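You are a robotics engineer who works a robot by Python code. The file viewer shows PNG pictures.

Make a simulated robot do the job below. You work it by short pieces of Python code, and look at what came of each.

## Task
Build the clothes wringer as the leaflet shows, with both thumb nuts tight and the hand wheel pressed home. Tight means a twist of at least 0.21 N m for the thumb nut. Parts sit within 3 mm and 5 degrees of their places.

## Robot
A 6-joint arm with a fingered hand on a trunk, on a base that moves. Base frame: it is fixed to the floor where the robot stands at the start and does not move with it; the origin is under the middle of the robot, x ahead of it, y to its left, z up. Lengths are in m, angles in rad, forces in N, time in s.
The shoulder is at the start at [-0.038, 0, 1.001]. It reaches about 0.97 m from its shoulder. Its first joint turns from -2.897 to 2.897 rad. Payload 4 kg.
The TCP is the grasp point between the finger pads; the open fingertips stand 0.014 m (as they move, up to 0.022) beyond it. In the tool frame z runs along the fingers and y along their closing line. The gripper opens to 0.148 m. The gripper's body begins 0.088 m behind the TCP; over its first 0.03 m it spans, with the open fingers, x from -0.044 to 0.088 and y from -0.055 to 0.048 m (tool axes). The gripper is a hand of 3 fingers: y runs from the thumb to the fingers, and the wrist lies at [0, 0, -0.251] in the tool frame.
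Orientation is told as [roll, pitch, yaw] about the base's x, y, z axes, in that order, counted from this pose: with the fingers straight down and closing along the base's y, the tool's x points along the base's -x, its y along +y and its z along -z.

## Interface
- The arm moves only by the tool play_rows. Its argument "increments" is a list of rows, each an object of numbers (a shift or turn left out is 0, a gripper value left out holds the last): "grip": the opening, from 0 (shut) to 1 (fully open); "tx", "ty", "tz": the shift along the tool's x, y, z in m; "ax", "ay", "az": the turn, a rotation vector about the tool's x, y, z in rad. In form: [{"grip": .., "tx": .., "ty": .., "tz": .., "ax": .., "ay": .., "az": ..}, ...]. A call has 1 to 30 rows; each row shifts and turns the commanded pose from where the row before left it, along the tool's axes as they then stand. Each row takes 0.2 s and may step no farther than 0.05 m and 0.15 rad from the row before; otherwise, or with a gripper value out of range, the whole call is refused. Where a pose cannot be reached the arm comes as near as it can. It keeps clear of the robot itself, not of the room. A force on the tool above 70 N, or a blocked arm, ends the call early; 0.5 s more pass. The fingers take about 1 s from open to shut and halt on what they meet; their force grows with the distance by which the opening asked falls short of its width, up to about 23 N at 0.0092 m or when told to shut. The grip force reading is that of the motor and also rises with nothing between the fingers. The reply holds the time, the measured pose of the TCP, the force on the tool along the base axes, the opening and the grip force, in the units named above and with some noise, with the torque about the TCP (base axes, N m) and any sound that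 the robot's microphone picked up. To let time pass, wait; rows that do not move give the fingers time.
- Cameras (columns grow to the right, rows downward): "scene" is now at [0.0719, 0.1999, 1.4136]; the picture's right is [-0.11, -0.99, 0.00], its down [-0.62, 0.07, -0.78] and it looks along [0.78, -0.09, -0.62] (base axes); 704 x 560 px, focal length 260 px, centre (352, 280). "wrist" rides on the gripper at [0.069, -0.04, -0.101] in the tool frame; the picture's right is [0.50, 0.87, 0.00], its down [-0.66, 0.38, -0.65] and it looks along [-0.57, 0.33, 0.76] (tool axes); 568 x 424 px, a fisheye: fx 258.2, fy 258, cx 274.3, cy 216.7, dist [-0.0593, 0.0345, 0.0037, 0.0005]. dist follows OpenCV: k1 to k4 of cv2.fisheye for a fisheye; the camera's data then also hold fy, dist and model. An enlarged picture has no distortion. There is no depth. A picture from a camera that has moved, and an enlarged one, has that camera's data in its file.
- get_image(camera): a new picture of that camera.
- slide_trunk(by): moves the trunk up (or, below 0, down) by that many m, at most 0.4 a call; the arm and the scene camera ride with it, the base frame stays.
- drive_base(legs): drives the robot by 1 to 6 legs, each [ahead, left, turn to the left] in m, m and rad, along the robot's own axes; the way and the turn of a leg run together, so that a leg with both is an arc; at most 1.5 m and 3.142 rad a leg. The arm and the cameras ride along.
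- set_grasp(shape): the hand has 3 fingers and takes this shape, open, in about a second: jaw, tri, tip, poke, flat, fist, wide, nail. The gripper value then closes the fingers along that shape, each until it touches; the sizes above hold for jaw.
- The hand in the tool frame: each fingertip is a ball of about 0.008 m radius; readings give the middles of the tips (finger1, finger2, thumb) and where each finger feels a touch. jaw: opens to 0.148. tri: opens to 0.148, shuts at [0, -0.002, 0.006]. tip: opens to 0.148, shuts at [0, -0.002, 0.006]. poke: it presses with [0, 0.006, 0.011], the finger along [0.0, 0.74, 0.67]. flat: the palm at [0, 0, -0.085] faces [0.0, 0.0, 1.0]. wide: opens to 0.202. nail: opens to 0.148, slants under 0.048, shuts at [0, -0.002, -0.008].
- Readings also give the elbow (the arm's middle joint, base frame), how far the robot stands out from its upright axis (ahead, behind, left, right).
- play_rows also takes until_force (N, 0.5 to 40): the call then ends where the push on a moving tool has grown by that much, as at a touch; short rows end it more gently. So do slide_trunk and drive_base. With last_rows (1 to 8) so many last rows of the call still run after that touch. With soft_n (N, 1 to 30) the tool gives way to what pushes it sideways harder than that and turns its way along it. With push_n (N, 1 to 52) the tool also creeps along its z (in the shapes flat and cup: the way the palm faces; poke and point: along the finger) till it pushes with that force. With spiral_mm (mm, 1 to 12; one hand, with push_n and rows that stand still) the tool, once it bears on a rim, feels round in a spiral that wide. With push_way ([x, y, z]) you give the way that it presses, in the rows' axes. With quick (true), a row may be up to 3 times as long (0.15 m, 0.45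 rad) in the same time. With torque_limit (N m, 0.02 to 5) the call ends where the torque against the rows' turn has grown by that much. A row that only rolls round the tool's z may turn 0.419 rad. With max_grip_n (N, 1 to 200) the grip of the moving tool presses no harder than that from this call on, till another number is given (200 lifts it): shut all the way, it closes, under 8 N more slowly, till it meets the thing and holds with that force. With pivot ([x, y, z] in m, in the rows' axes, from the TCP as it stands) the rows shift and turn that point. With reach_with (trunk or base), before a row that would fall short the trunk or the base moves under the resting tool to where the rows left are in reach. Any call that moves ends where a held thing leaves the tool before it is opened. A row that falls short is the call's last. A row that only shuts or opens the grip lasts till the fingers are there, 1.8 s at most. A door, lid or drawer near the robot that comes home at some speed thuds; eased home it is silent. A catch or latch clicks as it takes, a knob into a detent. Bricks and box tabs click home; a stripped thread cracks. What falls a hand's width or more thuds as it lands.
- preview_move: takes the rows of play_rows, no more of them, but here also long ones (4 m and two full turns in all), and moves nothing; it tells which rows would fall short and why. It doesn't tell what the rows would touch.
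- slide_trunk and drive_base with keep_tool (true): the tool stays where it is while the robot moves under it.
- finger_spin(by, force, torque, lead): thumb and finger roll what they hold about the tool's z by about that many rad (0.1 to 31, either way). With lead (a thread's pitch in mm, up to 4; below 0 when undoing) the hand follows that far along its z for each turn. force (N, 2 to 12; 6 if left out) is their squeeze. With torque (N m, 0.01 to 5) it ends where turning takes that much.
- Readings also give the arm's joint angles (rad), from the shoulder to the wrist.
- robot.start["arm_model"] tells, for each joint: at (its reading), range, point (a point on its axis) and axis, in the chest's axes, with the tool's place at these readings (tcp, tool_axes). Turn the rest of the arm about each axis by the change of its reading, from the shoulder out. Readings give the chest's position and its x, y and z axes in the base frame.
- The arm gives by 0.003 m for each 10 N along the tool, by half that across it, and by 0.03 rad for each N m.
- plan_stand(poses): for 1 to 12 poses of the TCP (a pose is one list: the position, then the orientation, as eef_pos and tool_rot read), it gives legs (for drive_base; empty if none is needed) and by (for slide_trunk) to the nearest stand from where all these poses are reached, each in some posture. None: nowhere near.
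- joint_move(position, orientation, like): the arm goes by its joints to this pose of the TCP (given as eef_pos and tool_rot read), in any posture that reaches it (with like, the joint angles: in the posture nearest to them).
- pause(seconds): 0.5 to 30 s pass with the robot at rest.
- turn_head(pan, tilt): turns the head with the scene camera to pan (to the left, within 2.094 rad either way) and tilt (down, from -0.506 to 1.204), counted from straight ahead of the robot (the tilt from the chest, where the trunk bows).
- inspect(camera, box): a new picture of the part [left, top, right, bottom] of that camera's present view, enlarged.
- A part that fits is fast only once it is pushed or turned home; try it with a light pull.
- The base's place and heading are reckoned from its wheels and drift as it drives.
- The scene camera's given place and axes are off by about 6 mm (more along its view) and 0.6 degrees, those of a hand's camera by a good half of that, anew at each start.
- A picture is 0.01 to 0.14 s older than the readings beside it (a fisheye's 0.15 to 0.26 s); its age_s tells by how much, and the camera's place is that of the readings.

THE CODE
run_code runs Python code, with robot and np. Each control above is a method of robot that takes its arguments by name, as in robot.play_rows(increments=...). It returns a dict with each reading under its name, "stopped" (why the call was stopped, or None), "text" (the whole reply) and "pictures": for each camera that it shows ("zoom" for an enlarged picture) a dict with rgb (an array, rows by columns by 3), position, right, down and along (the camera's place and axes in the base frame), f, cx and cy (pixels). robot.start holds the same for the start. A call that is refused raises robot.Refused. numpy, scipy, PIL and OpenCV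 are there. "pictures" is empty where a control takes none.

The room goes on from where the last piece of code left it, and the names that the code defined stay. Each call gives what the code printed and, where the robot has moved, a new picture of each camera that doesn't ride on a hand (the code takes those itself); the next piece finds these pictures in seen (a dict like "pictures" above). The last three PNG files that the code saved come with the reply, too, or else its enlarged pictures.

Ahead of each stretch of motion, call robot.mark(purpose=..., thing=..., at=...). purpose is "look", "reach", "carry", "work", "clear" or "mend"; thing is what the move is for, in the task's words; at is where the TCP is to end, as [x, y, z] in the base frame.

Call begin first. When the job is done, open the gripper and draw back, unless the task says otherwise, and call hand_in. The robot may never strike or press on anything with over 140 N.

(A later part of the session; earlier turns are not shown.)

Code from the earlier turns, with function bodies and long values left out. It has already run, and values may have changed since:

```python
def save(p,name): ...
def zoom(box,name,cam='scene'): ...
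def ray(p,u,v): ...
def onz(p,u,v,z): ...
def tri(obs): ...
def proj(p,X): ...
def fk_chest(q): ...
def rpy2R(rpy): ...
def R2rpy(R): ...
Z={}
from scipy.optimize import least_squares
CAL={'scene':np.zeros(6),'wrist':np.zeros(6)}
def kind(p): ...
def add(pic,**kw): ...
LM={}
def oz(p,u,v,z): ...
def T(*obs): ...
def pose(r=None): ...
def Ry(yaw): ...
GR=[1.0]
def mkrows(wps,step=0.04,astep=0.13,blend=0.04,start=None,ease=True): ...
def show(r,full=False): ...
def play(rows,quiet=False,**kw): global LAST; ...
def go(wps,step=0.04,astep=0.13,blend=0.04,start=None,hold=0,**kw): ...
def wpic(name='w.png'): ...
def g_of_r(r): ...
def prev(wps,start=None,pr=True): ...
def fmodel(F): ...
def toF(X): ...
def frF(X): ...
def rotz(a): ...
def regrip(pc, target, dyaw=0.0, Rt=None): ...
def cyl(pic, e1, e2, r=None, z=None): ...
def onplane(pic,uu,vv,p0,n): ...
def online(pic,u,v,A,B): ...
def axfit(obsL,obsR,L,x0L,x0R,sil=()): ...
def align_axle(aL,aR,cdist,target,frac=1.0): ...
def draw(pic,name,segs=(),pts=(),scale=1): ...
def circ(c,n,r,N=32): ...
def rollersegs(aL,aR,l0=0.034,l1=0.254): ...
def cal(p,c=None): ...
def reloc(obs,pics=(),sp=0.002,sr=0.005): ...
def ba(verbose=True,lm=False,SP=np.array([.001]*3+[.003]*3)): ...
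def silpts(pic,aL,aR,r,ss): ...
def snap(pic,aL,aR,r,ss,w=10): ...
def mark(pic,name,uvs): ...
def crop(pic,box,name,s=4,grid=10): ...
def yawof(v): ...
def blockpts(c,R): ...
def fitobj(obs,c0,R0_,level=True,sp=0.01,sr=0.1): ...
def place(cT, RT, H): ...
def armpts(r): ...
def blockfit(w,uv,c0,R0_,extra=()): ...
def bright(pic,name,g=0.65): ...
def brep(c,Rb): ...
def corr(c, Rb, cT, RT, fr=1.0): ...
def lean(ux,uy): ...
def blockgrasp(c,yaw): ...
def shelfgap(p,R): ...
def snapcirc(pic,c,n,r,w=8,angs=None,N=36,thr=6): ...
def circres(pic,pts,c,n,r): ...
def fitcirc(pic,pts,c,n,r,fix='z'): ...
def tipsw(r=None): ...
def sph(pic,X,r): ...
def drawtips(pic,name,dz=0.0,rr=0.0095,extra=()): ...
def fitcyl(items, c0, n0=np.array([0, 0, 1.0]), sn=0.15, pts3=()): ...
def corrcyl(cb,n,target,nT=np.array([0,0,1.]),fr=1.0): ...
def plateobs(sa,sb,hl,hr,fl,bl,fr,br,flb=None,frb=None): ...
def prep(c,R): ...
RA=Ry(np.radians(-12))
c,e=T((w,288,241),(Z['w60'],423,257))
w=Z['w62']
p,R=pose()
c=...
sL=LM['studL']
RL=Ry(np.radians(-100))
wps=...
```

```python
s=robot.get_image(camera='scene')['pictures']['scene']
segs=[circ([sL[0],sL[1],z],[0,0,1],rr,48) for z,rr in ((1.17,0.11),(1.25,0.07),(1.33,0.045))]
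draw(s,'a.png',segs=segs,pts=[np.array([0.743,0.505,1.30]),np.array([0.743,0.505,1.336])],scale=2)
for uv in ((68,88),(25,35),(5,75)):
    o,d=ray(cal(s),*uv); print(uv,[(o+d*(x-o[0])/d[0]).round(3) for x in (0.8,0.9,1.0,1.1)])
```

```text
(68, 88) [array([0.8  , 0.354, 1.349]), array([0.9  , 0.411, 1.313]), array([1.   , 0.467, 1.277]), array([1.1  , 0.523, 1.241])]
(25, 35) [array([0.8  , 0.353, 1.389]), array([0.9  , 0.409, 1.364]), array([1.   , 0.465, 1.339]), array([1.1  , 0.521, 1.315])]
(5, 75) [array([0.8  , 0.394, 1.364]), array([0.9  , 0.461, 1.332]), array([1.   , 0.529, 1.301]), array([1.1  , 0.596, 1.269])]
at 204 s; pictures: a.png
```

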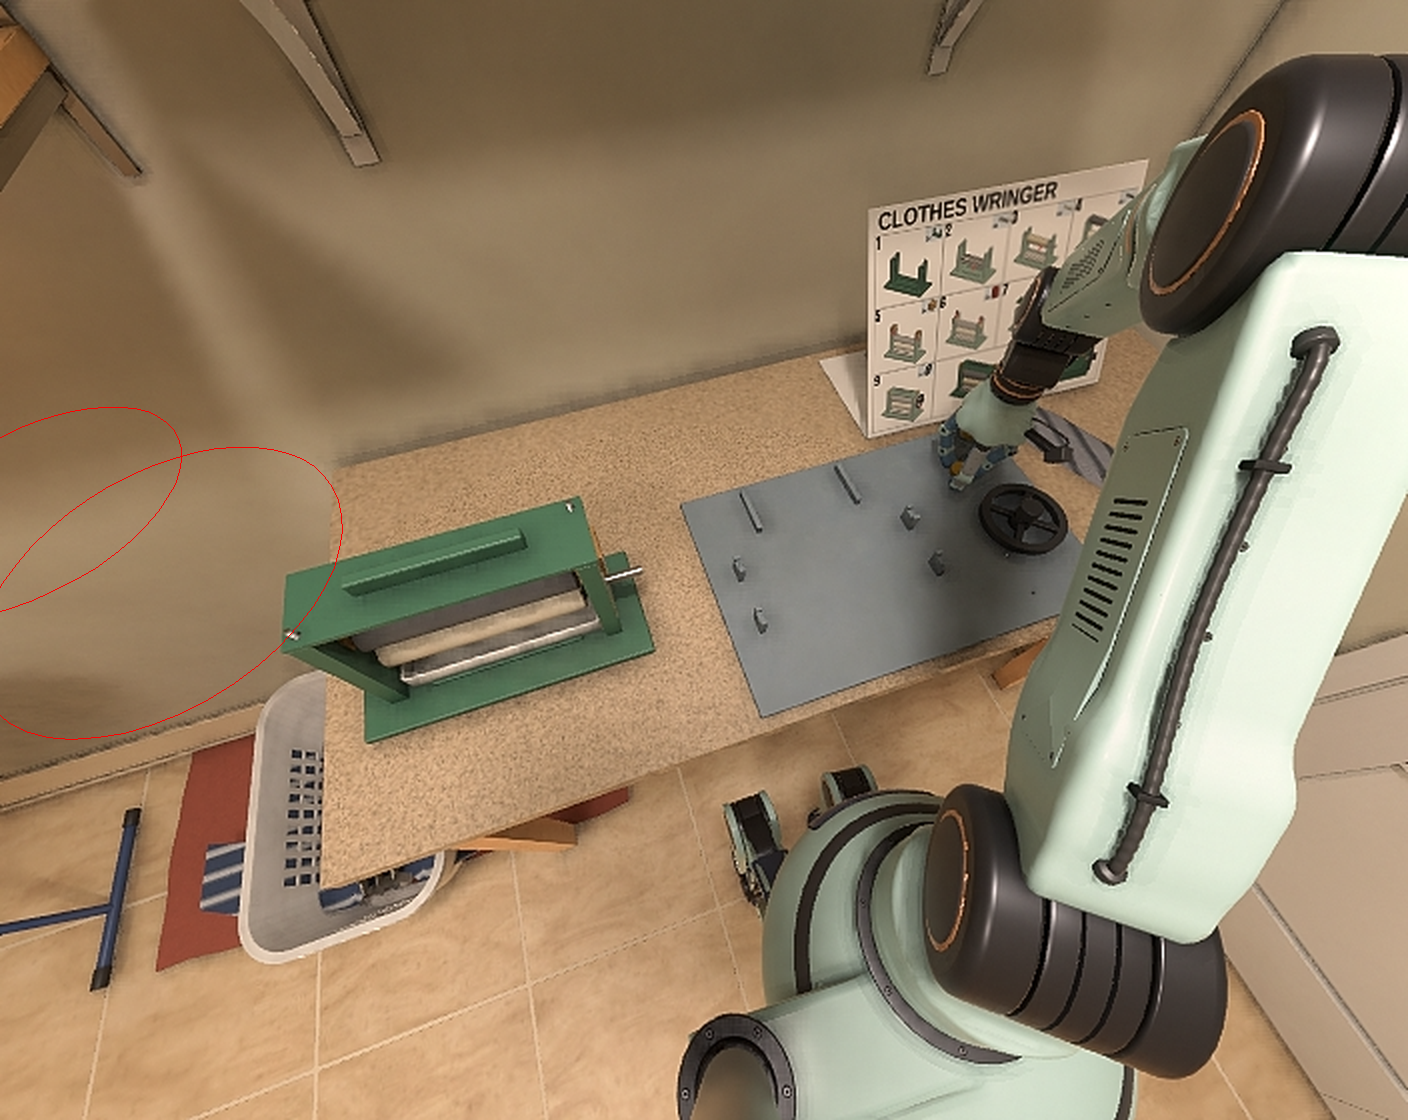

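```python
robot.mark(purpose='carry',thing='thumb nut',at=[0.700,0.464,1.078])
p,R=pose()
wps=[(p+[0,0,0.05],R),([0.80,-0.12,1.06],Ry(-0.6)),([0.73,0.15,1.125],Ry(-1.2)),([0.685,0.40,1.118],RL),([sL[0]-0.002,sL[1]-0.003,1.105],RL)]
r=go(wps,step=0.042,blend=0.05,hold=3)
Z['w63']=zoom([194,115,354,275],'a.png','wrist'); bright(Z['w63'],'a.png',0.7)
Z['s63']=zoom([105,275,175,345],'b.png'); bright(Z['s63'],'b.png',0.7)
w=wpic()
```

```text
t 209.4 pos [0.6993, 0.4626, 1.1076] rot [0.0, 0.003, -1.745] F [-0.5, -0.3, -0.7] M [-0.03, 0.04, 0.02] open 0.0228 gf 5.8  
    mean force: [0.06, -0.43, -0.43]
    fingertips: [[0.017, 0.0099, 0.0048], [-0.0171, 0.0087, 0.0067], [-0.0003, -0.0185, 0.0065]]
    touch: [[0.0132, 0.0064, 0.0042], [-0.0112, 0.0086, 0.0049], [0.0009, -0.0122, 0.007]]
    joint angles: [-1.045, 0.543, 0.0, 1.112, -0.134, 1.407, 1.23]
    joints allow a turn about the tool's z of: [1.745, -4.189]
    stops so far: 1
   err mm [1.5 1.3 2.6] rot mrad [ 3.  -0.5  0.3]
at 209 s; pictures: scene, a.png, b.png, w.png
```

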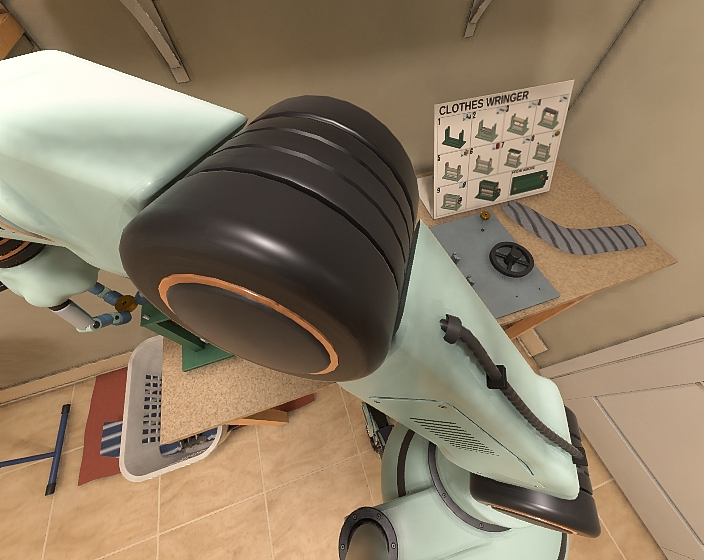

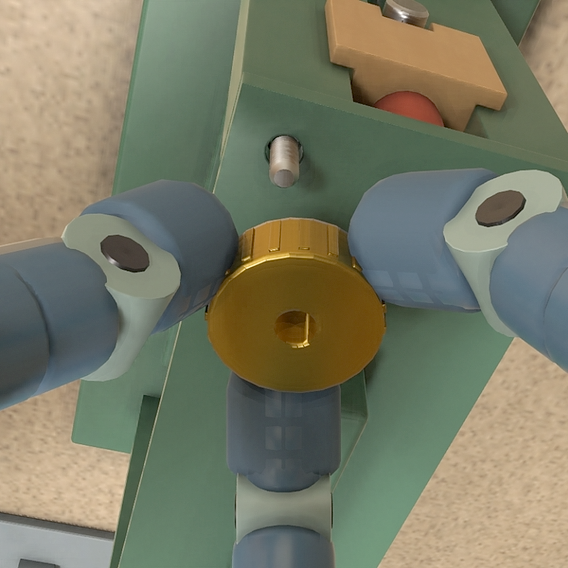

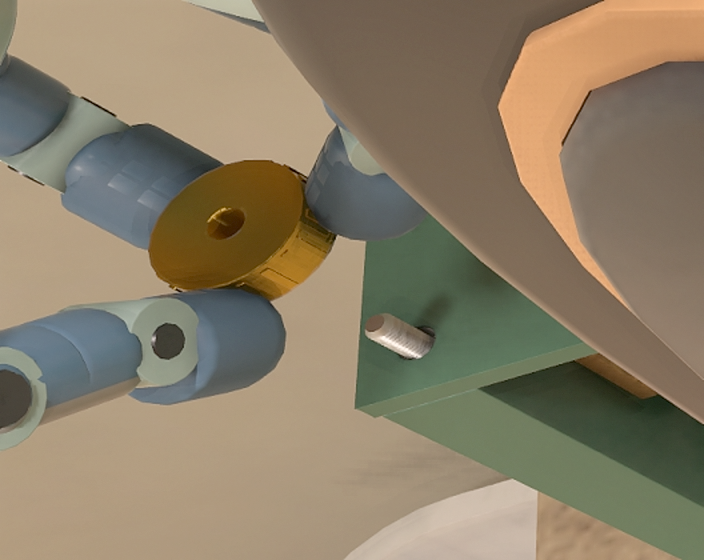

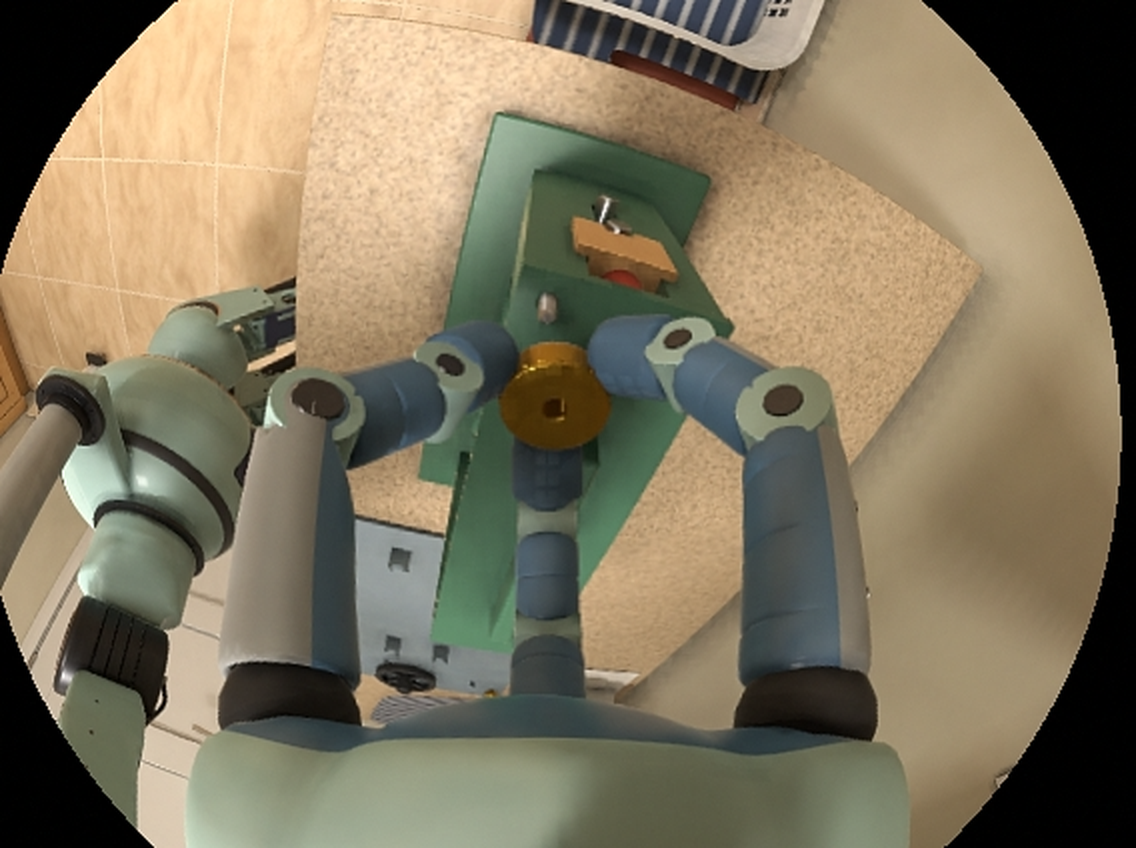

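```python
w=Z['w63']; s=Z['s63']; p,R=pose()
st,e=T((w,284,178),(s,375,324)); nu,e2=T((w,297,328),(s,225.5,223)); print(st,e,nu,e2,'nut-stud',(nu-st).round(4),'nut in tool',(R.T@(nu-p)).round(4),'LM',LM['studL'])
reloc([('studL',w,284,178)]); reloc([('studL',s,375,324)])
nu,e2=T((w,297,328),(s,225.5,223)); print(nu,e2,(nu-LM['studL']).round(4))
# tilt of the nut from its top rim in both pictures
pw=snapcirc(w,nu,[0,0,1],0.014,w=6,angs=np.arange(80,281,10)); ps=snapcirc(s,nu,[0,0,1],0.014,w=6,N=36)
def f(x):
    n=np.array([x[3],x[4],1.]); n/=np.linalg.norm(n)
    return np.concatenate([circres(w,pw,x[:3],n,x[5]),circres(s,ps,x[:3],n,x[5])])/1e-4
sol=least_squares(f,list(nu)+[0,0,0.014],x_scale=[.001]*3+[.02,.02,.001],loss='soft_l1'); print(sol.x.round(4),np.abs(sol.fun).mean())
n=np.array([sol.x[3],sol.x[4],1.]);c=sol.x[:3]
draw(w,'a.png',segs=[circ(c,n,sol.x[5]),circ(c-n*0.01,n,sol.x[5])]); draw(s,'b.png',segs=[circ(c,n,sol.x[5]),circ(c-n*0.01,n,sol.x[5])])
```

```text
[0.69896134 0.4637739  1.06126447] [0.0001, 0.0001] [0.70195629 0.46209897 1.10583666] [0.0001, 0.0001] nut-stud [ 0.003  -0.0017  0.0446] nut in tool [-0.      0.0027  0.0018] LM [0.69980561 0.4643322  1.05960687]
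reloc [ 0.9 -0.8 -0.2  0.8  0.9  0.2] [ 0. -0.]
reloc [ 0.1  0.   0.1 -0.1  0.6 -0.1] [0. 0.]
[0.70276908 0.46256636 1.10447954] [0.0, 0.0] [ 0.003  -0.0018  0.0449]
[ 0.7027  0.4625  1.1044 -0.0044 -0.      0.0141] 1.5640867817394235
at 209 s; pictures: a.png, b.png
```

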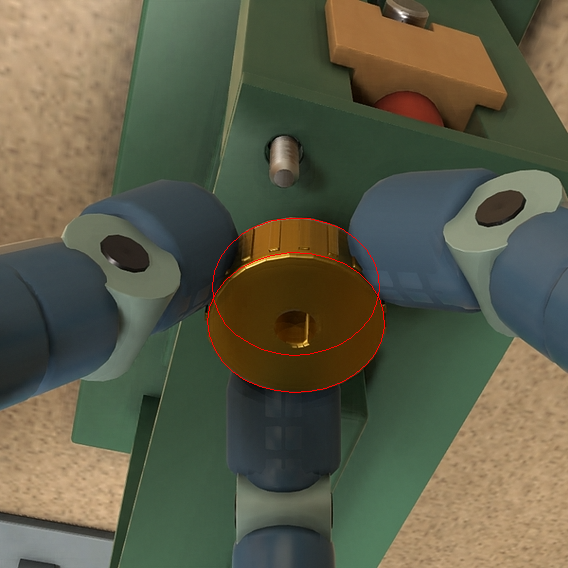

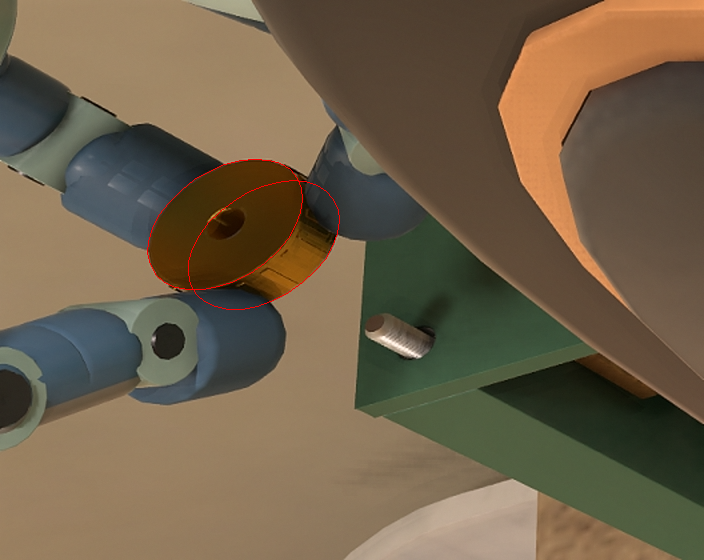

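```python
p,R=pose()
r=go([(p+[-0.003,0.0018,-0.012],RL),(p+[-0.003,0.0018,-0.024],RL)],step=0.008,blend=0.0,hold=3)
Z['w64']=zoom([194,115,354,275],'a.png','wrist'); bright(Z['w64'],'a.png',0.7)
Z['s64']=zoom([105,275,175,345],'b.png'); bright(Z['s64'],'b.png',0.7)
```

```text
t 211.1 pos [0.6976, 0.4619, 1.0834] rot [0.0, 0.003, -1.745] F [0.7, -0.8, -0.8] M [-0.05, 0.01, 0.01] open 0.0231 gf 6.0  
    mean force: [-0.11, 0.37, -0.37]
    fingertips: [[0.0176, 0.0102, 0.0059], [-0.0165, 0.0101, 0.0049], [0.0004, -0.0162, 0.0063]]
    touch: [[0.0129, 0.0077, 0.0041], [-0.0106, 0.0083, 0.0046], [0.0008, -0.0113, 0.0068]]
    joint angles: [-1.044, 0.546, 0.0, 1.178, -0.136, 1.339, 1.239]
    joints allow a turn about the tool's z of: [1.745, -4.189]
    stops so far: 1
   err mm [ 1.3 -2.5 -0.2] rot mrad [ 3.  -0.5  0.3]
at 211 s; pictures: scene, a.png, b.png
```

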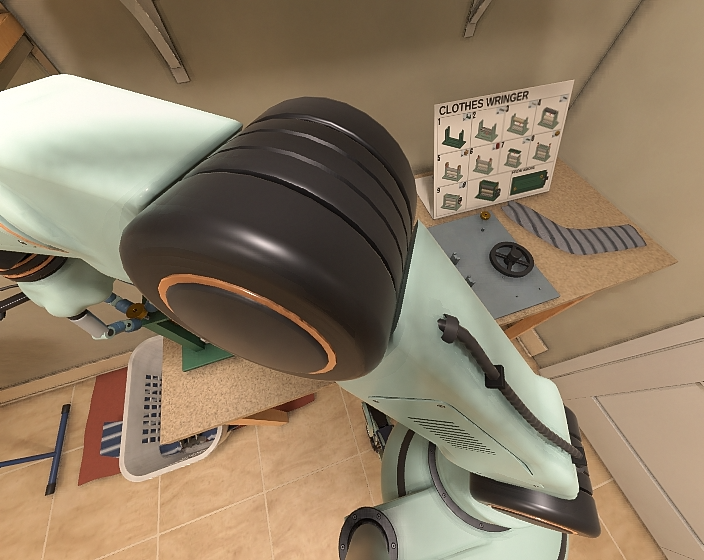

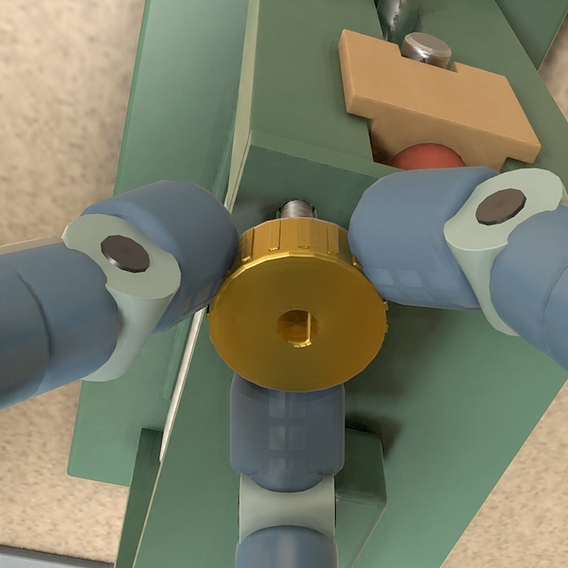

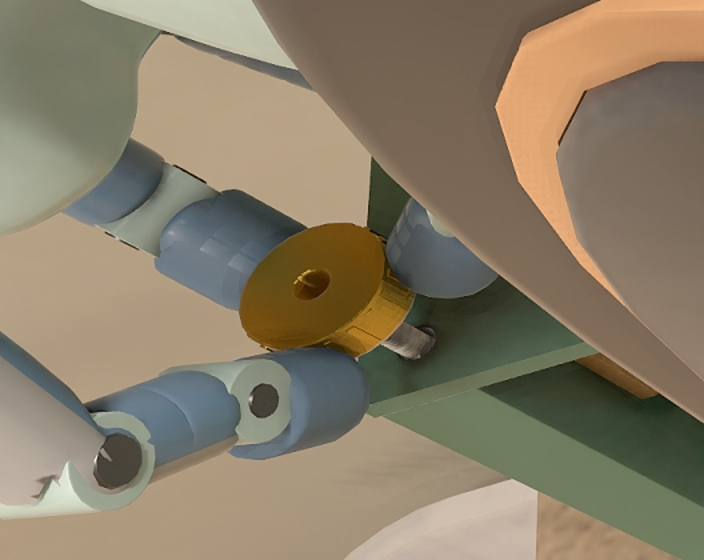

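```python
w=Z['w64']; s=Z['s64']; p,R=pose()
s['D']=Z['s63']['D']
cor,e=T((Z['w63'],243.5,84),(Z['s63'],357,406)); print('corner',cor,e,toF(cor)); LM['pFL']=cor
print('scene stud base',proj(cal(s),LM['studL']-[0,0,0.0117]),proj(cal(Z['s63']),LM['studL']-[0,0,0.0117]))
reloc([('pFL',w,250,143)])
print('stud base in wrist',proj(cal(w),LM['studL']-[0,0,0.0117]))
nu,e2=T((w,297,327),(s,311,284)); print(nu,e2,(nu-LM['studL']).round(4))
print('scene only',(oz(s,311,284,1.1044+p[2]-1.1076)-LM['studL']).round(4))
crop(w,(220,110,340,230),'a.png',5); crop(Z['w63'],(220,50,340,170),'b.png',5)
```

```text
corner [0.68767167 0.47475628 1.04736561] [0.0003, 0.0003] [-0.03941934  0.13997084  0.17771963]
scene stud base [[412.29631522 344.16055232]] [[412.62459695 343.94888593]]
reloc [ 1.4 -1.  -0.2  1.   1.3  0.4] [ 0.1 -0. ]
stud base in wrist [[293.89088412 213.79223256]]
[0.70037928 0.46302925 1.0802475 ] [0.0003, 0.0003] [ 0.0006 -0.0013  0.0206]
scene only [ 0.0003 -0.0013  0.0206]
at 211 s; pictures: a.png, b.png
```

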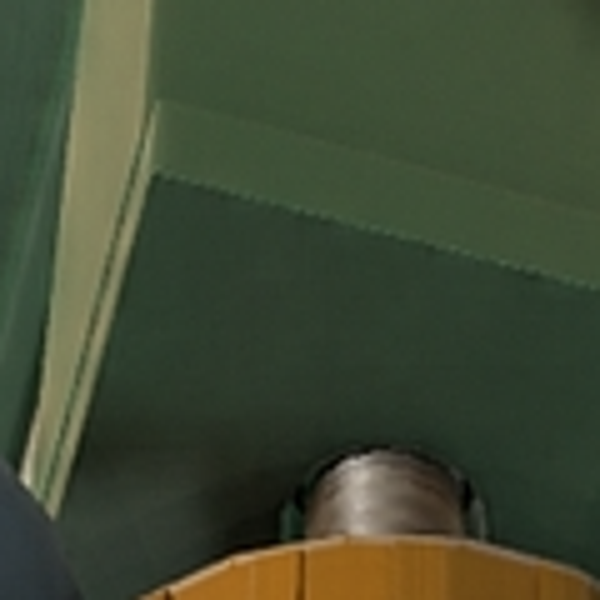

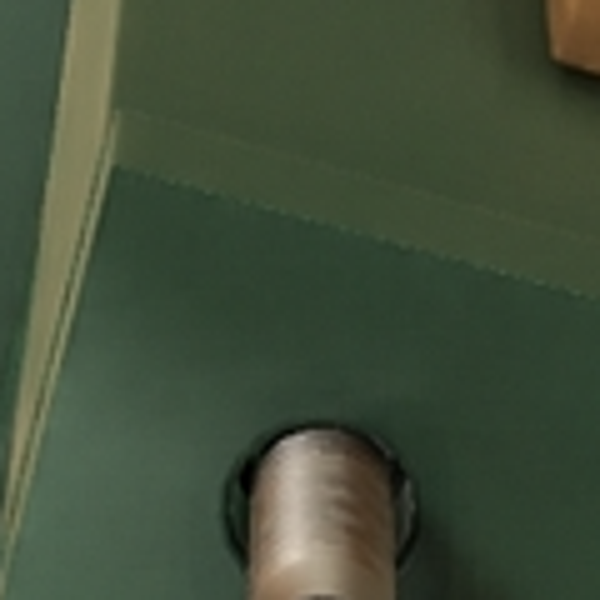

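```python
p,R=pose()
d=np.array([-0.0004,0.0013,0])
r=go([(p+d+[0,0,-0.002],RL),(p+d+[0,0,-0.012],RL)],step=0.0015,blend=0.0,hold=2,until_force=3)
Z['w65']=zoom([194,115,354,275],'a.png','wrist'); bright(Z['w65'],'a.png',0.7)
Z['s65']=zoom([105,275,175,345],'b.png'); bright(Z['s65'],'b.png',0.7)
```

```text
t 213.7 pos [0.6965, 0.4633, 1.072] rot [-0.002, -0.006, -1.744] F [0.8, -0.1, -0.6] M [0.0, 0.0, 0.0] open 0.0235 gf 6.2  
    mean force: [0.64, 0.08, -1.06]
    fingertips: [[0.0166, 0.0114, 0.0057], [-0.0169, 0.0096, 0.0057], [0.0004, -0.0162, 0.0063]]
    touch: [[0.0123, 0.0069, 0.0046], [-0.0104, 0.0095, 0.0048], [0.0012, -0.0101, 0.0052]]
    joint angles: [-1.044, 0.562, 0.0, 1.187, -0.14, 1.323, 1.244]
    joints allow a turn about the tool's z of: [1.745, -4.189]
    stops so far: 1
   err mm [-0.7  0.1  0.6] rot mrad [-5.6  3.   1.3]
at 214 s; pictures: scene, a.png, b.png
```

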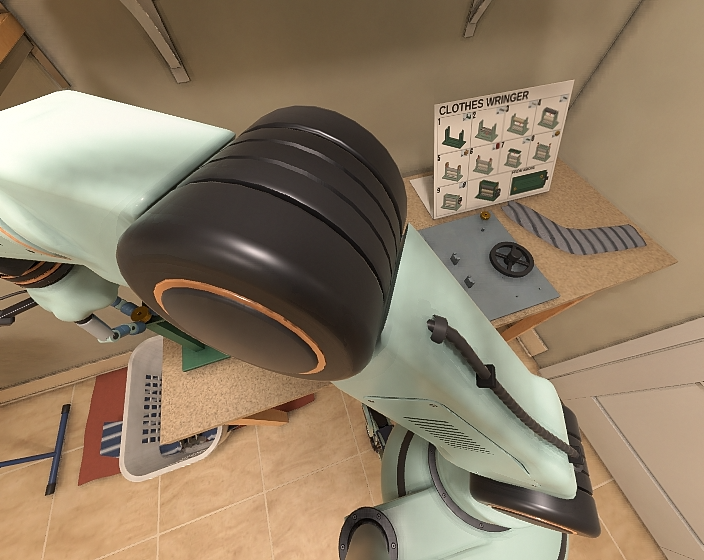

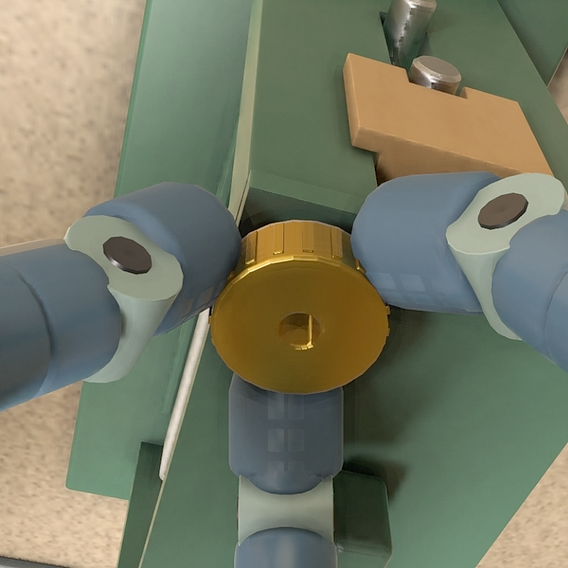

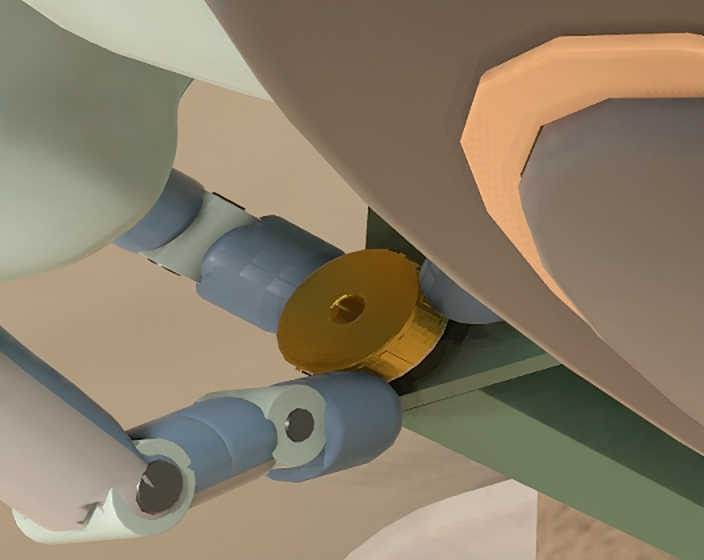

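```python
p,R=pose()
r=go([(p+[0.0003,0,-0.006],RL)],step=0.001,blend=0.0,hold=2,until_force=3)
Z['w66']=zoom([194,115,354,275],'a.png','wrist'); bright(Z['w66'],'a.png',0.7)
Z['s66']=zoom([105,275,175,345],'b.png'); bright(Z['s66'],'b.png',0.7)
```

```text
t 215.2 pos [0.6965, 0.4633, 1.0715] rot [-0.002, -0.006, -1.744] F [0.8, 0.8, 1.1] M [0.05, 0.01, 0.0] open 0.0234 gf 5.8 STOP stopped in row 5: the force on the tool changed by as much as was asked; the commanded pose now lies on the row's line, as far along as the tool got
    fingertips: [[0.0166, 0.0114, 0.0057], [-0.0169, 0.0096, 0.0057], [-0.0001, -0.0168, 0.0047]]
    touch: [[0.0121, 0.0085, 0.0057], [-0.0104, 0.0086, 0.0058], [0.0011, -0.0116, 0.0054]]
    joint angles: [-1.044, 0.562, 0.0, 1.187, -0.14, 1.321, 1.243]
    joints allow a turn about the tool's z of: [1.745, -4.189]
    stops so far: 1
    stopped in row 5: the force on the tool changed by as much as was asked; the commanded pose now lies on the row's line, as far along as the tool got
   err mm [-0.3  0.   5.5] rot mrad [-5.6  3.   1.3]
at 215 s; pictures: scene, a.png, b.png
```

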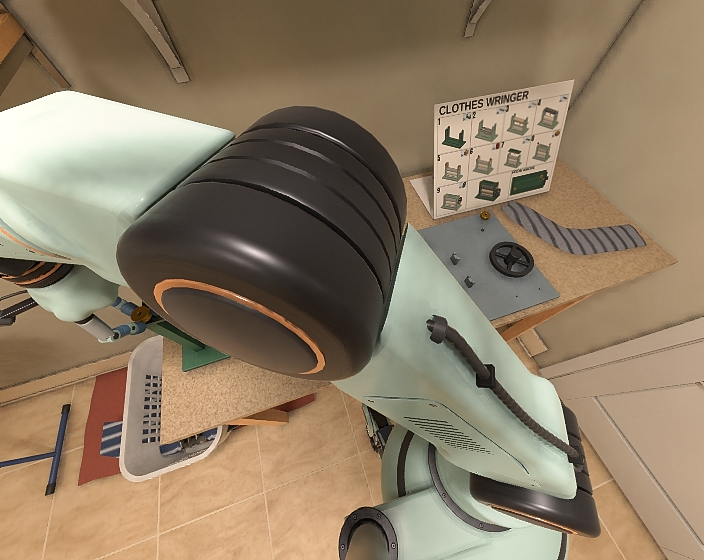

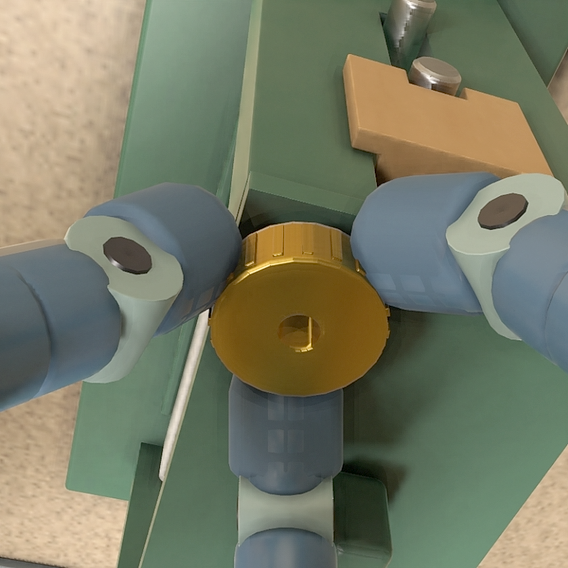

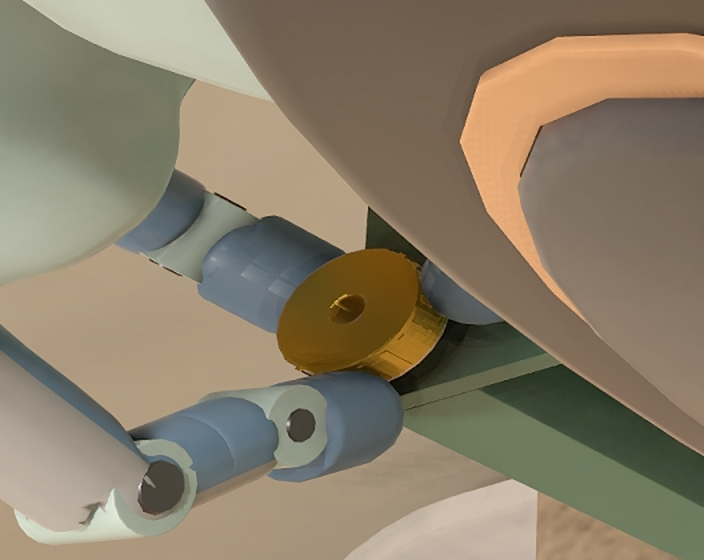

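```python
w=Z['w66']; s=Z['s66']; p,R=pose(); s['D']=Z['s63']['D']
crop(w,(220,150,340,270),'a.png',5)
reloc([('pFL',w,249.5,188)])
nu,e2=T((w,298.5,331),(s,346.5,309)); print(nu,e2,(nu-LM['studL']).round(4))
def nutfit(w,s,nu):
    pw=snapcirc(w,nu,[0,0,1],0.014,w=6,angs=np.arange(80,281,10)); ps=snapcirc(s,nu,[0,0,1],0.014,w=6,N=36)
    def f(x):
        n=np.array([x[3],x[4],1.]); n/=np.linalg.norm(n)
        return np.concatenate([circres(w,pw,x[:3],n,x[5]),circres(s,ps,x[:3],n,x[5])])/1e-4
    sol=least_squares(f,list(nu)+[0,0,0.014],x_scale=[.001]*3+[.02,.02,.001],loss='soft_l1'); print('nut',sol.x.round(4),np.abs(sol.fun).mean().round(2)); return sol.x
x=nutfit(w,s,nu)
z=zoom([470,202,500,228],'b.png'); bright(z,'b.png',0.6)
z=zoom([528,138,556,168],'c.png'); bright(z,'c.png',0.8)
```

```text
reloc [ 1.4 -1.9 -0.3  1.7  1.2  0.3] [ 0.1 -0.1]
[0.70002081 0.46443842 1.06797209] [0.0001, 0.0001] [0.0002 0.0001 0.0084]
nut [0.7001 0.4644 1.0678 0.0021 0.0199 0.0142] 1.79
at 215 s; pictures: a.png, b.png, c.png
```

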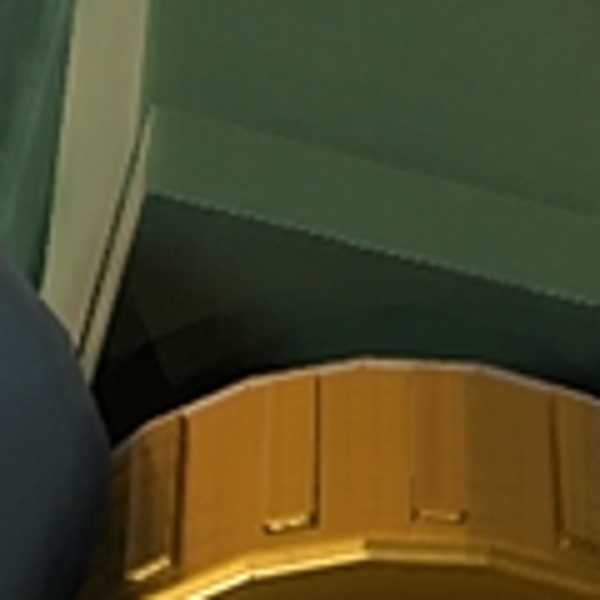

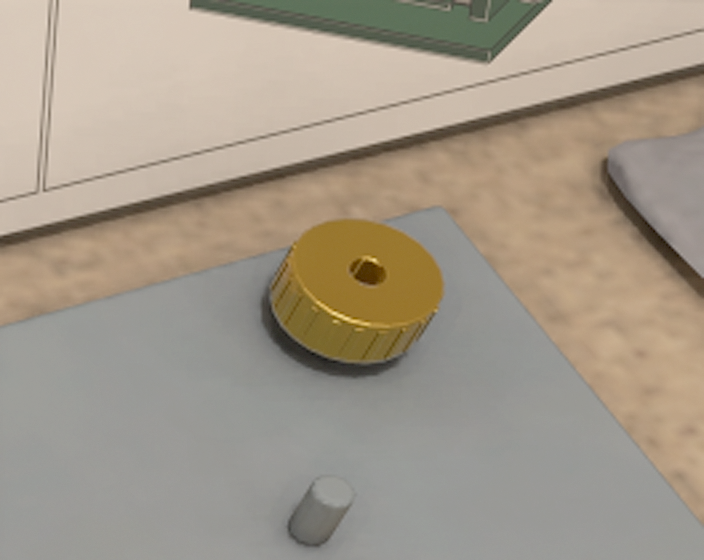

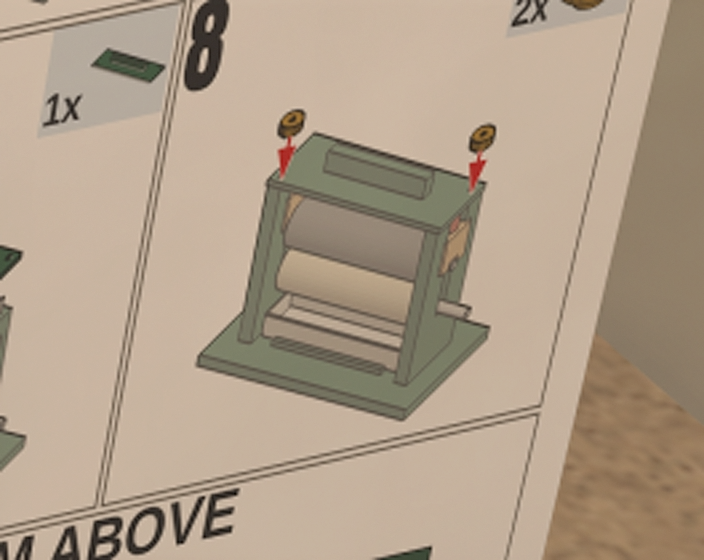

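```python
robot.mark(purpose='work',thing='thumb nut',at=[0.6965,0.4633,1.067])
r=robot.finger_spin(by=6.3,force=6,torque=0.28,lead=1.0); LAST=r; show(r,True)
Z['w67']=zoom([194,115,354,275],'a.png','wrist'); bright(Z['w67'],'a.png',0.7)
Z['s67']=zoom([105,275,175,345],'b.png'); bright(Z['s67'],'b.png',0.7)
```

```text
t 241.2 pos [0.6989, 0.4644, 1.0702] rot [-0.006, 0.004, -1.759] F [0.6, -0.2, -0.2] M [0.0, 0.01, 0.0] open 0.0329 gf 0.1  
    time: 241.2
    eef_pos: [0.6989, 0.4644, 1.0702]
    tool_rot: [-0.006, 0.004, -1.759]
    contact_force: [0.6, -0.2, -0.2]
    mean force: [0.08, -0.32, -0.3]
    moment: [0.0, 0.01, 0.0]
    opening: 0.0329
    grasp_force: 0.1
    shape: tip
    fingertips: [[0.021, 0.0124, 0.0055], [-0.02, 0.0119, 0.0059], [-0.0007, -0.0244, 0.0063]]
    joint angles: [-1.038, 0.562, 0.0, 1.19, -0.131, 1.311, 1.253]
    elbow: [0.5287, 0.1651, 1.3734]
    trunk travel left (down, up): [-0.249, 0.068]
    robot x, y, heading: [0.396, -0.0331, -0.004]
    stands out: [0.354, 0.293, 0.6, 0.26]
    chest position: [0.3352, -0.0345, 1.1017]
    chest axes: [[0.988, -0.0042, -0.1547], [0.0042, 1.0, 0.0], [0.1547, -0.0007, 0.988]]
    head pan, tilt: [-0.251, 1.051]
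    stops so far: 1
    fingers rolled: 6.301
    strokes: 3
at 241 s; pictures: scene, a.png, b.png
```

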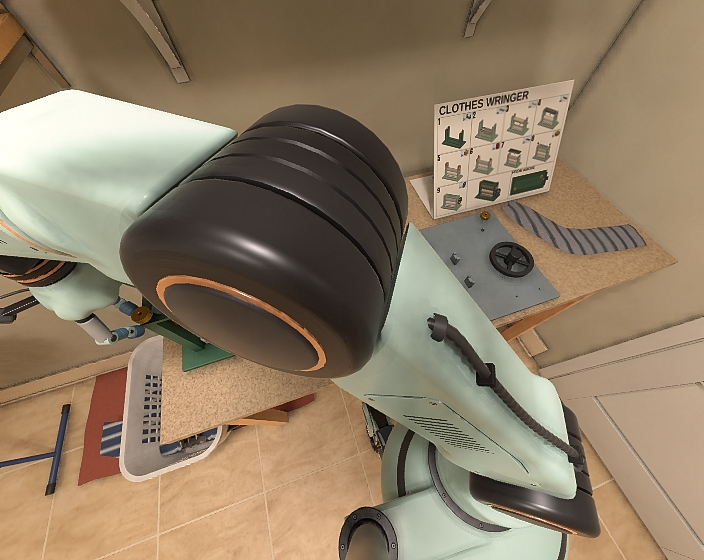

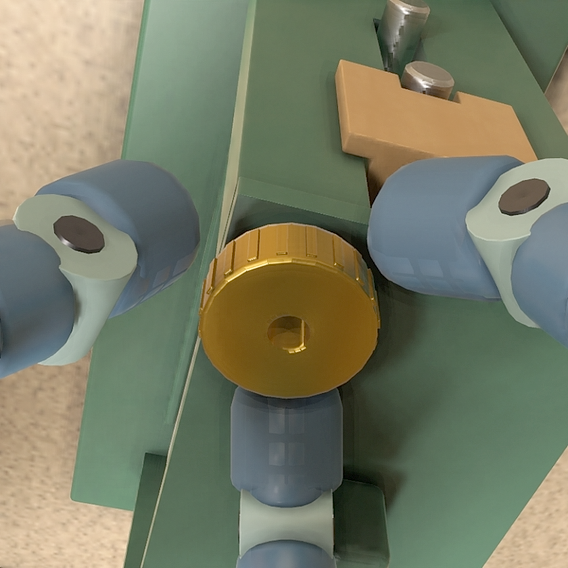

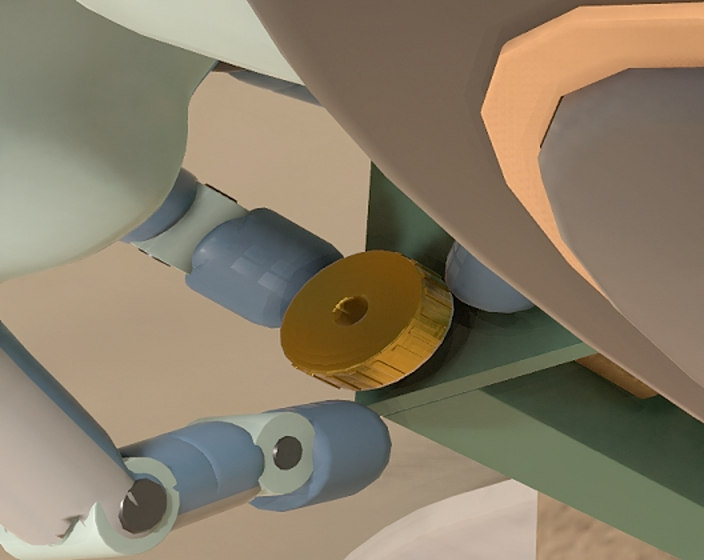

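```python
r=robot.finger_spin(by=31,force=8,torque=0.30,lead=1.0); LAST=r; show(r)
Z['w68']=zoom([194,115,354,275],'a.png','wrist'); bright(Z['w68'],'a.png',0.7)
Z['s68']=zoom([105,275,175,345],'b.png'); bright(Z['s68'],'b.png',0.7)
```

```text
t 337.0 pos [0.7007, 0.4562, 1.0686] rot [-0.028, 0.001, 3.116] F [-0.4, 0.6, 0.9] M [-0.02, 0.0, 0.04] open 0.148 gf 0.1  
    mean force: [2.04, -1.41, 0.79]
    fingertips: [[0.0707, 0.041, 0.0061], [-0.0707, 0.0416, 0.0054], [0.0006, -0.0819, 0.0065]]
    joint angles: [-1.026, 0.529, 0.0, 1.251, -0.126, 1.258, 2.649]
    the wrist leant on something, up to 37 N
    hardest press of base, trunk or arm so far: 36 N
    stops so far: 1
    fingers rolled: 17.104
    strokes: 6
at 337 s; hardest press of base, trunk or arm so far: 36 N; pictures: scene, a.png, b.png
```

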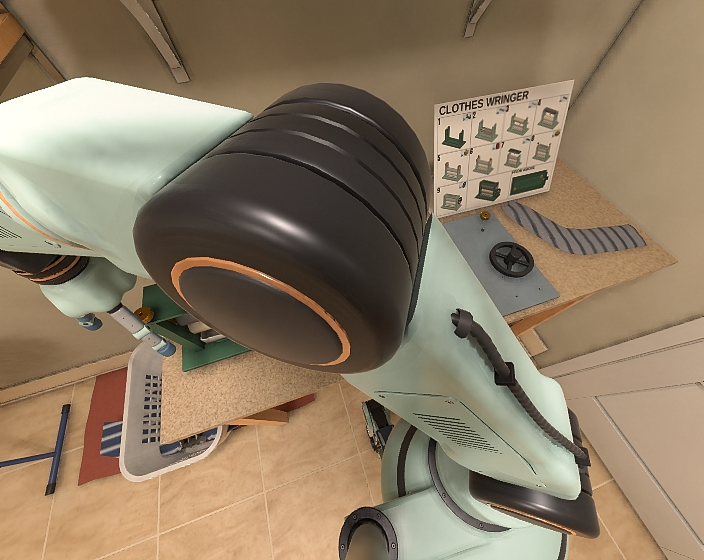

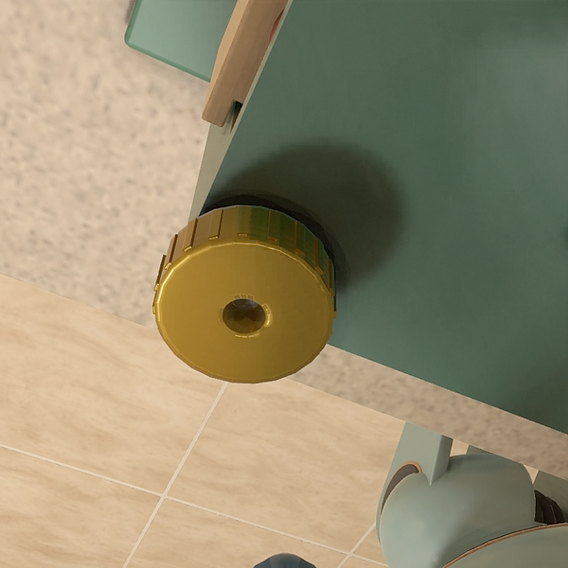

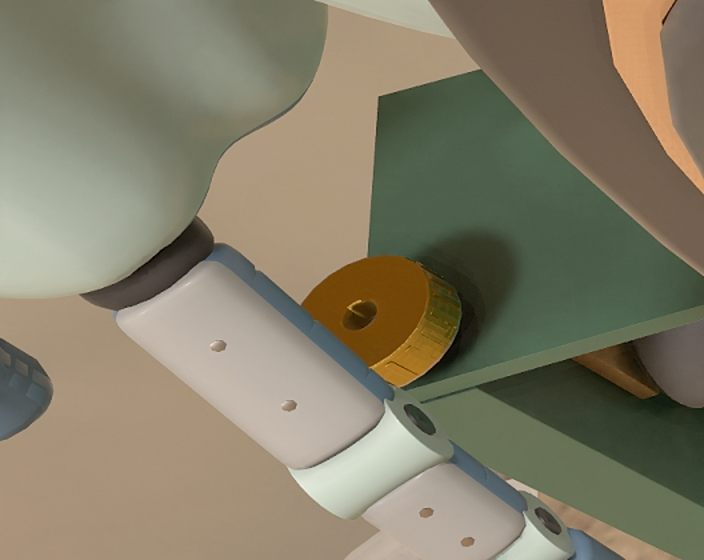

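```python
print(LAST['text']); print({k:v for k,v in LAST.items() if k not in ('text','pictures')})
p,R=pose(); print(shelfgap(p,R), p-R[:,2]*0.251)
w=wpic()
s=Z['s68']; s['D']=Z['s63']['D']
for nm,uv in (('s66',(346.5,309)),('s67',(350,310.5)),('s68',(360,314))):
    Z[nm]['D']=s['D']; o,d=ray(cal(Z[nm]),*uv); t=((LM['studL']-o)[:2]@d[:2])/(d[:2]@d[:2]); print(nm,(o+t*d-LM['studL']).round(4))
Z['s68b']=zoom([0,200,260,400],'b.png')
```

```text
time: 337.0
eef_pos: [0.7007, 0.4562, 1.0686]
tool_rot: [-0.028, 0.001, 3.116]
contact_force: [-0.4, 0.6, 0.9]
mean force: [2.04, -1.41, 0.79]
moment: [-0.02, 0.0, 0.04]
opening: 0.148
grasp_force: 0.1
shape: tip
fingertips: [[0.0707, 0.041, 0.0061], [-0.0707, 0.0416, 0.0054], [0.0006, -0.0819, 0.0065]]
joint angles: [-1.026, 0.529, 0.0, 1.251, -0.126, 1.258, 2.649]
elbow: [0.5298, 0.1562, 1.3788]
the wrist leant on something, up to 37 N
trunk travel left (down, up): [-0.249, 0.068]
robot x, y, heading: [0.396, -0.0331, -0.004]
stands out: [0.397, 0.293, 0.584, 0.26]
chest position: [0.3352, -0.0345, 1.1017]
chest axes: [[0.988, -0.0042, -0.1547], [0.0042, 1.0, 0.0], [0.1547, -0.0007, 0.988]]
head pan, tilt: [-0.251, 1.051]
hardest press of base, trunk or arm so far: 36 N
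stops so far: 1
fingers rolled: 17.104
strokes: 6
{'stopped': None, 'time': 337.0, 'eef_pos': [0.7007, 0.4562, 1.0686], 'tool_rot': [-0.028, 0.001, 3.116], 'contact_force': [-0.4, 0.6, 0.9], 'mean force': [2.04, -1.41, 0.79], 'moment': [-0.02, 0.0, 0.04], 'opening': 0.148, 'grasp_force': 0.1, 'shape': 'tip', 'fingertips': [[0.0707, 0.041, 0.0061], [-0.0707, 0.0416, 0.0054], [0.0006, -0.0819, 0.0065]], 'joint angles': [-1.026, 0.529, 0.0, 1.251, -0.126, 1.258, 2.649], 'elbow': [0.5298, 0.1562, 1.3788], 'the wrist leant on something, up to 37 N': '', 'trunk travel left (down, up)': [-0.249, 0.068], 'robot x, y, heading': [0.396, -0.0331, -0.004], 'stands out': [0.397, 0.293, 0.584, 0.26], 'chest position': [0.3352, -0.0345, 1.1017], 'chest axes': [[0.988, -0.0042, -0.1547], [0.0042, 1.0, 0.0], [0.1547, -0.0007, 0.988]], 'head pan, tilt': [-0.251, 1.051], 'hardest press of base, trunk or arm so far': '36 N', 'stops so far': 1, 'fingers rolled': 17.104, 'strokes': 6}
[0.115, 0.093, 0.076, 0.07] [0.70026936 0.44918164 1.31950149]
s66 [ 0.     -0.      0.0085]
s67 [ 0.0001 -0.0001  0.0075]
s68 [ 0.0003 -0.0003  0.0049]
at 337 s; hardest press of base, trunk or arm so far: 36 N; pictures: w.png, b.png
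```

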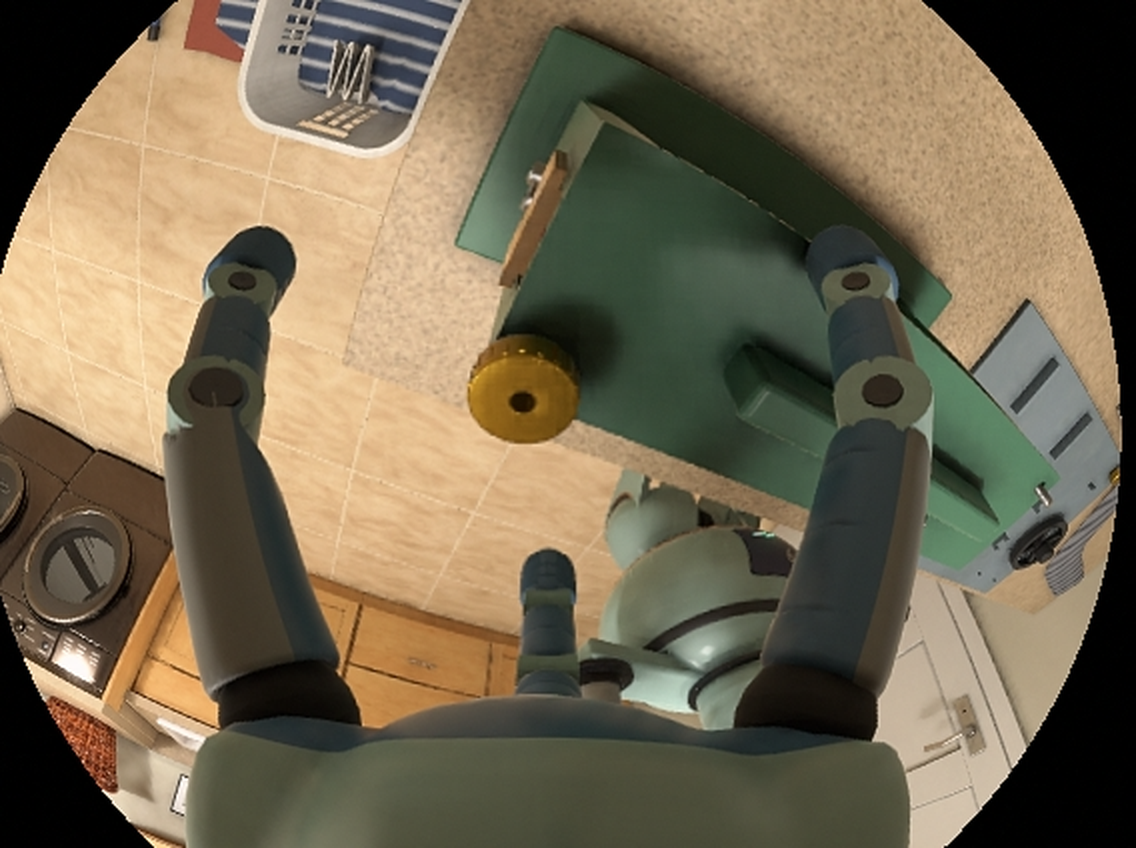

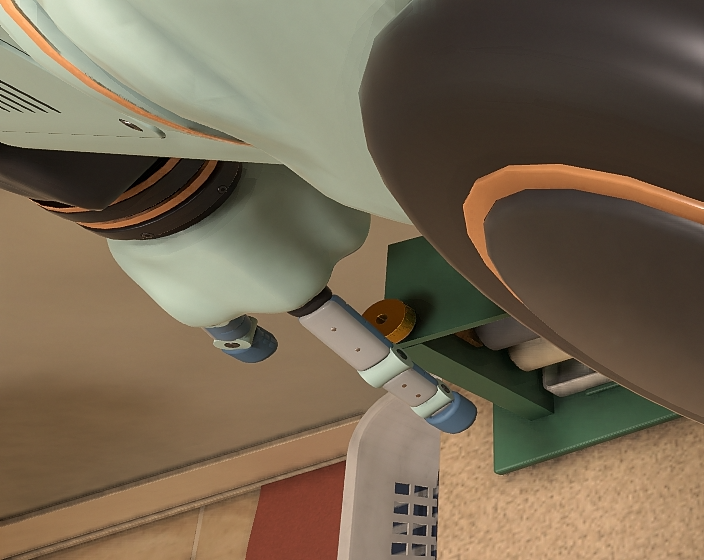

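```python
def nut_in_tool(w,uv,zt=0.002):
    p,R=pose(); q=cal(w,CAL['wrist']); o,d=ray(q,*uv); ot=R.T@(o-p); dt=R.T@d; c=p+R@(ot+dt*(zt-ot[2])/dt[2])
    w2={k:v for k,v in w.items() if k!='D'}
    pts=snapcirc(w2,c,[0,0,1],0.0141,w=7,angs=np.arange(70,291,10)); cc,_=fitcirc(w2,pts,c,np.array([0,0,1.]),0.01405,fix='r')
    print('by depth',(R.T@(c-p)).round(4),c.round(4),'by size',(R.T@(cc-p)).round(4),cc.round(4)); return c,cc
c,cc=nut_in_tool(Z['w68'],(244,316),0.002)
p,R=pose(); print(p)
Rl=lean(-0.014,-0.014)
print(shelfgap(np.array([0.6985,0.4637,1.067]),Rl@Ry(0)))
```

```text
by depth [-0.002  -0.0071  0.002 ] [0.6989 0.4634 1.0668] by size [-0.0007 -0.0077  0.0006] [0.7002 0.464  1.0682]
[0.7007 0.4562 1.0686]
[0.114, 0.091, 0.073, 0.065]
at 337 s; hardest press of base, trunk or arm so far: 36 N; pictures: none, as the robot has not moved
```

```python
robot.mark(purpose='work',thing='thumb nut',at=[0.699,0.4637,1.068])
GR[0]=1.0
p,R=pose()
rows,end=mkrows([([0.6990,0.4637,1.0682],Rl@Ry(3.116+0.36),0.24)],step=0.01,astep=0.09,blend=0,ease=False)
print(len(rows))
rows+=[{'az':-0.2}]+[{'az':-0.41}]*11+[{'az':-0.3}]+[{}]*2
r=play(rows,max_grip_n=12)
Z['w69']=zoom([194,115,354,275],'a.png','wrist'); bright(Z['w69'],'a.png',0.7)
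print(shelfgap(*pose()))
```

```text
5
t 341.5 pos [0.6946, 0.4644, 1.0666] rot [-0.011, -0.008, 2.206] F [-9.8, -0.7, -1.1] M [0.01, 0.13, -0.25] open 0.0366 gf 0.1  
    mean force: [-8.93, -0.78, -0.89]
    fingertips: [[0.0169, 0.0223, 0.0052], [-0.0217, 0.0131, 0.007], [0.0001, -0.0248, 0.0062]]
    touch: [[0.0188, 0.0193, 0.0137], -, -]
    joint angles: [-1.044, 0.552, 0.0, 1.218, -0.136, 1.285, -2.705]
    joints allow a turn about the tool's z of: [5.585, -0.175]
    hardest press of base, trunk or arm so far: 36 N
    stops so far: 1
[0.115, 0.092, 0.074, 0.065]
at 341 s; hardest press of base, trunk or arm so far: 36 N; pictures: scene, a.png
```

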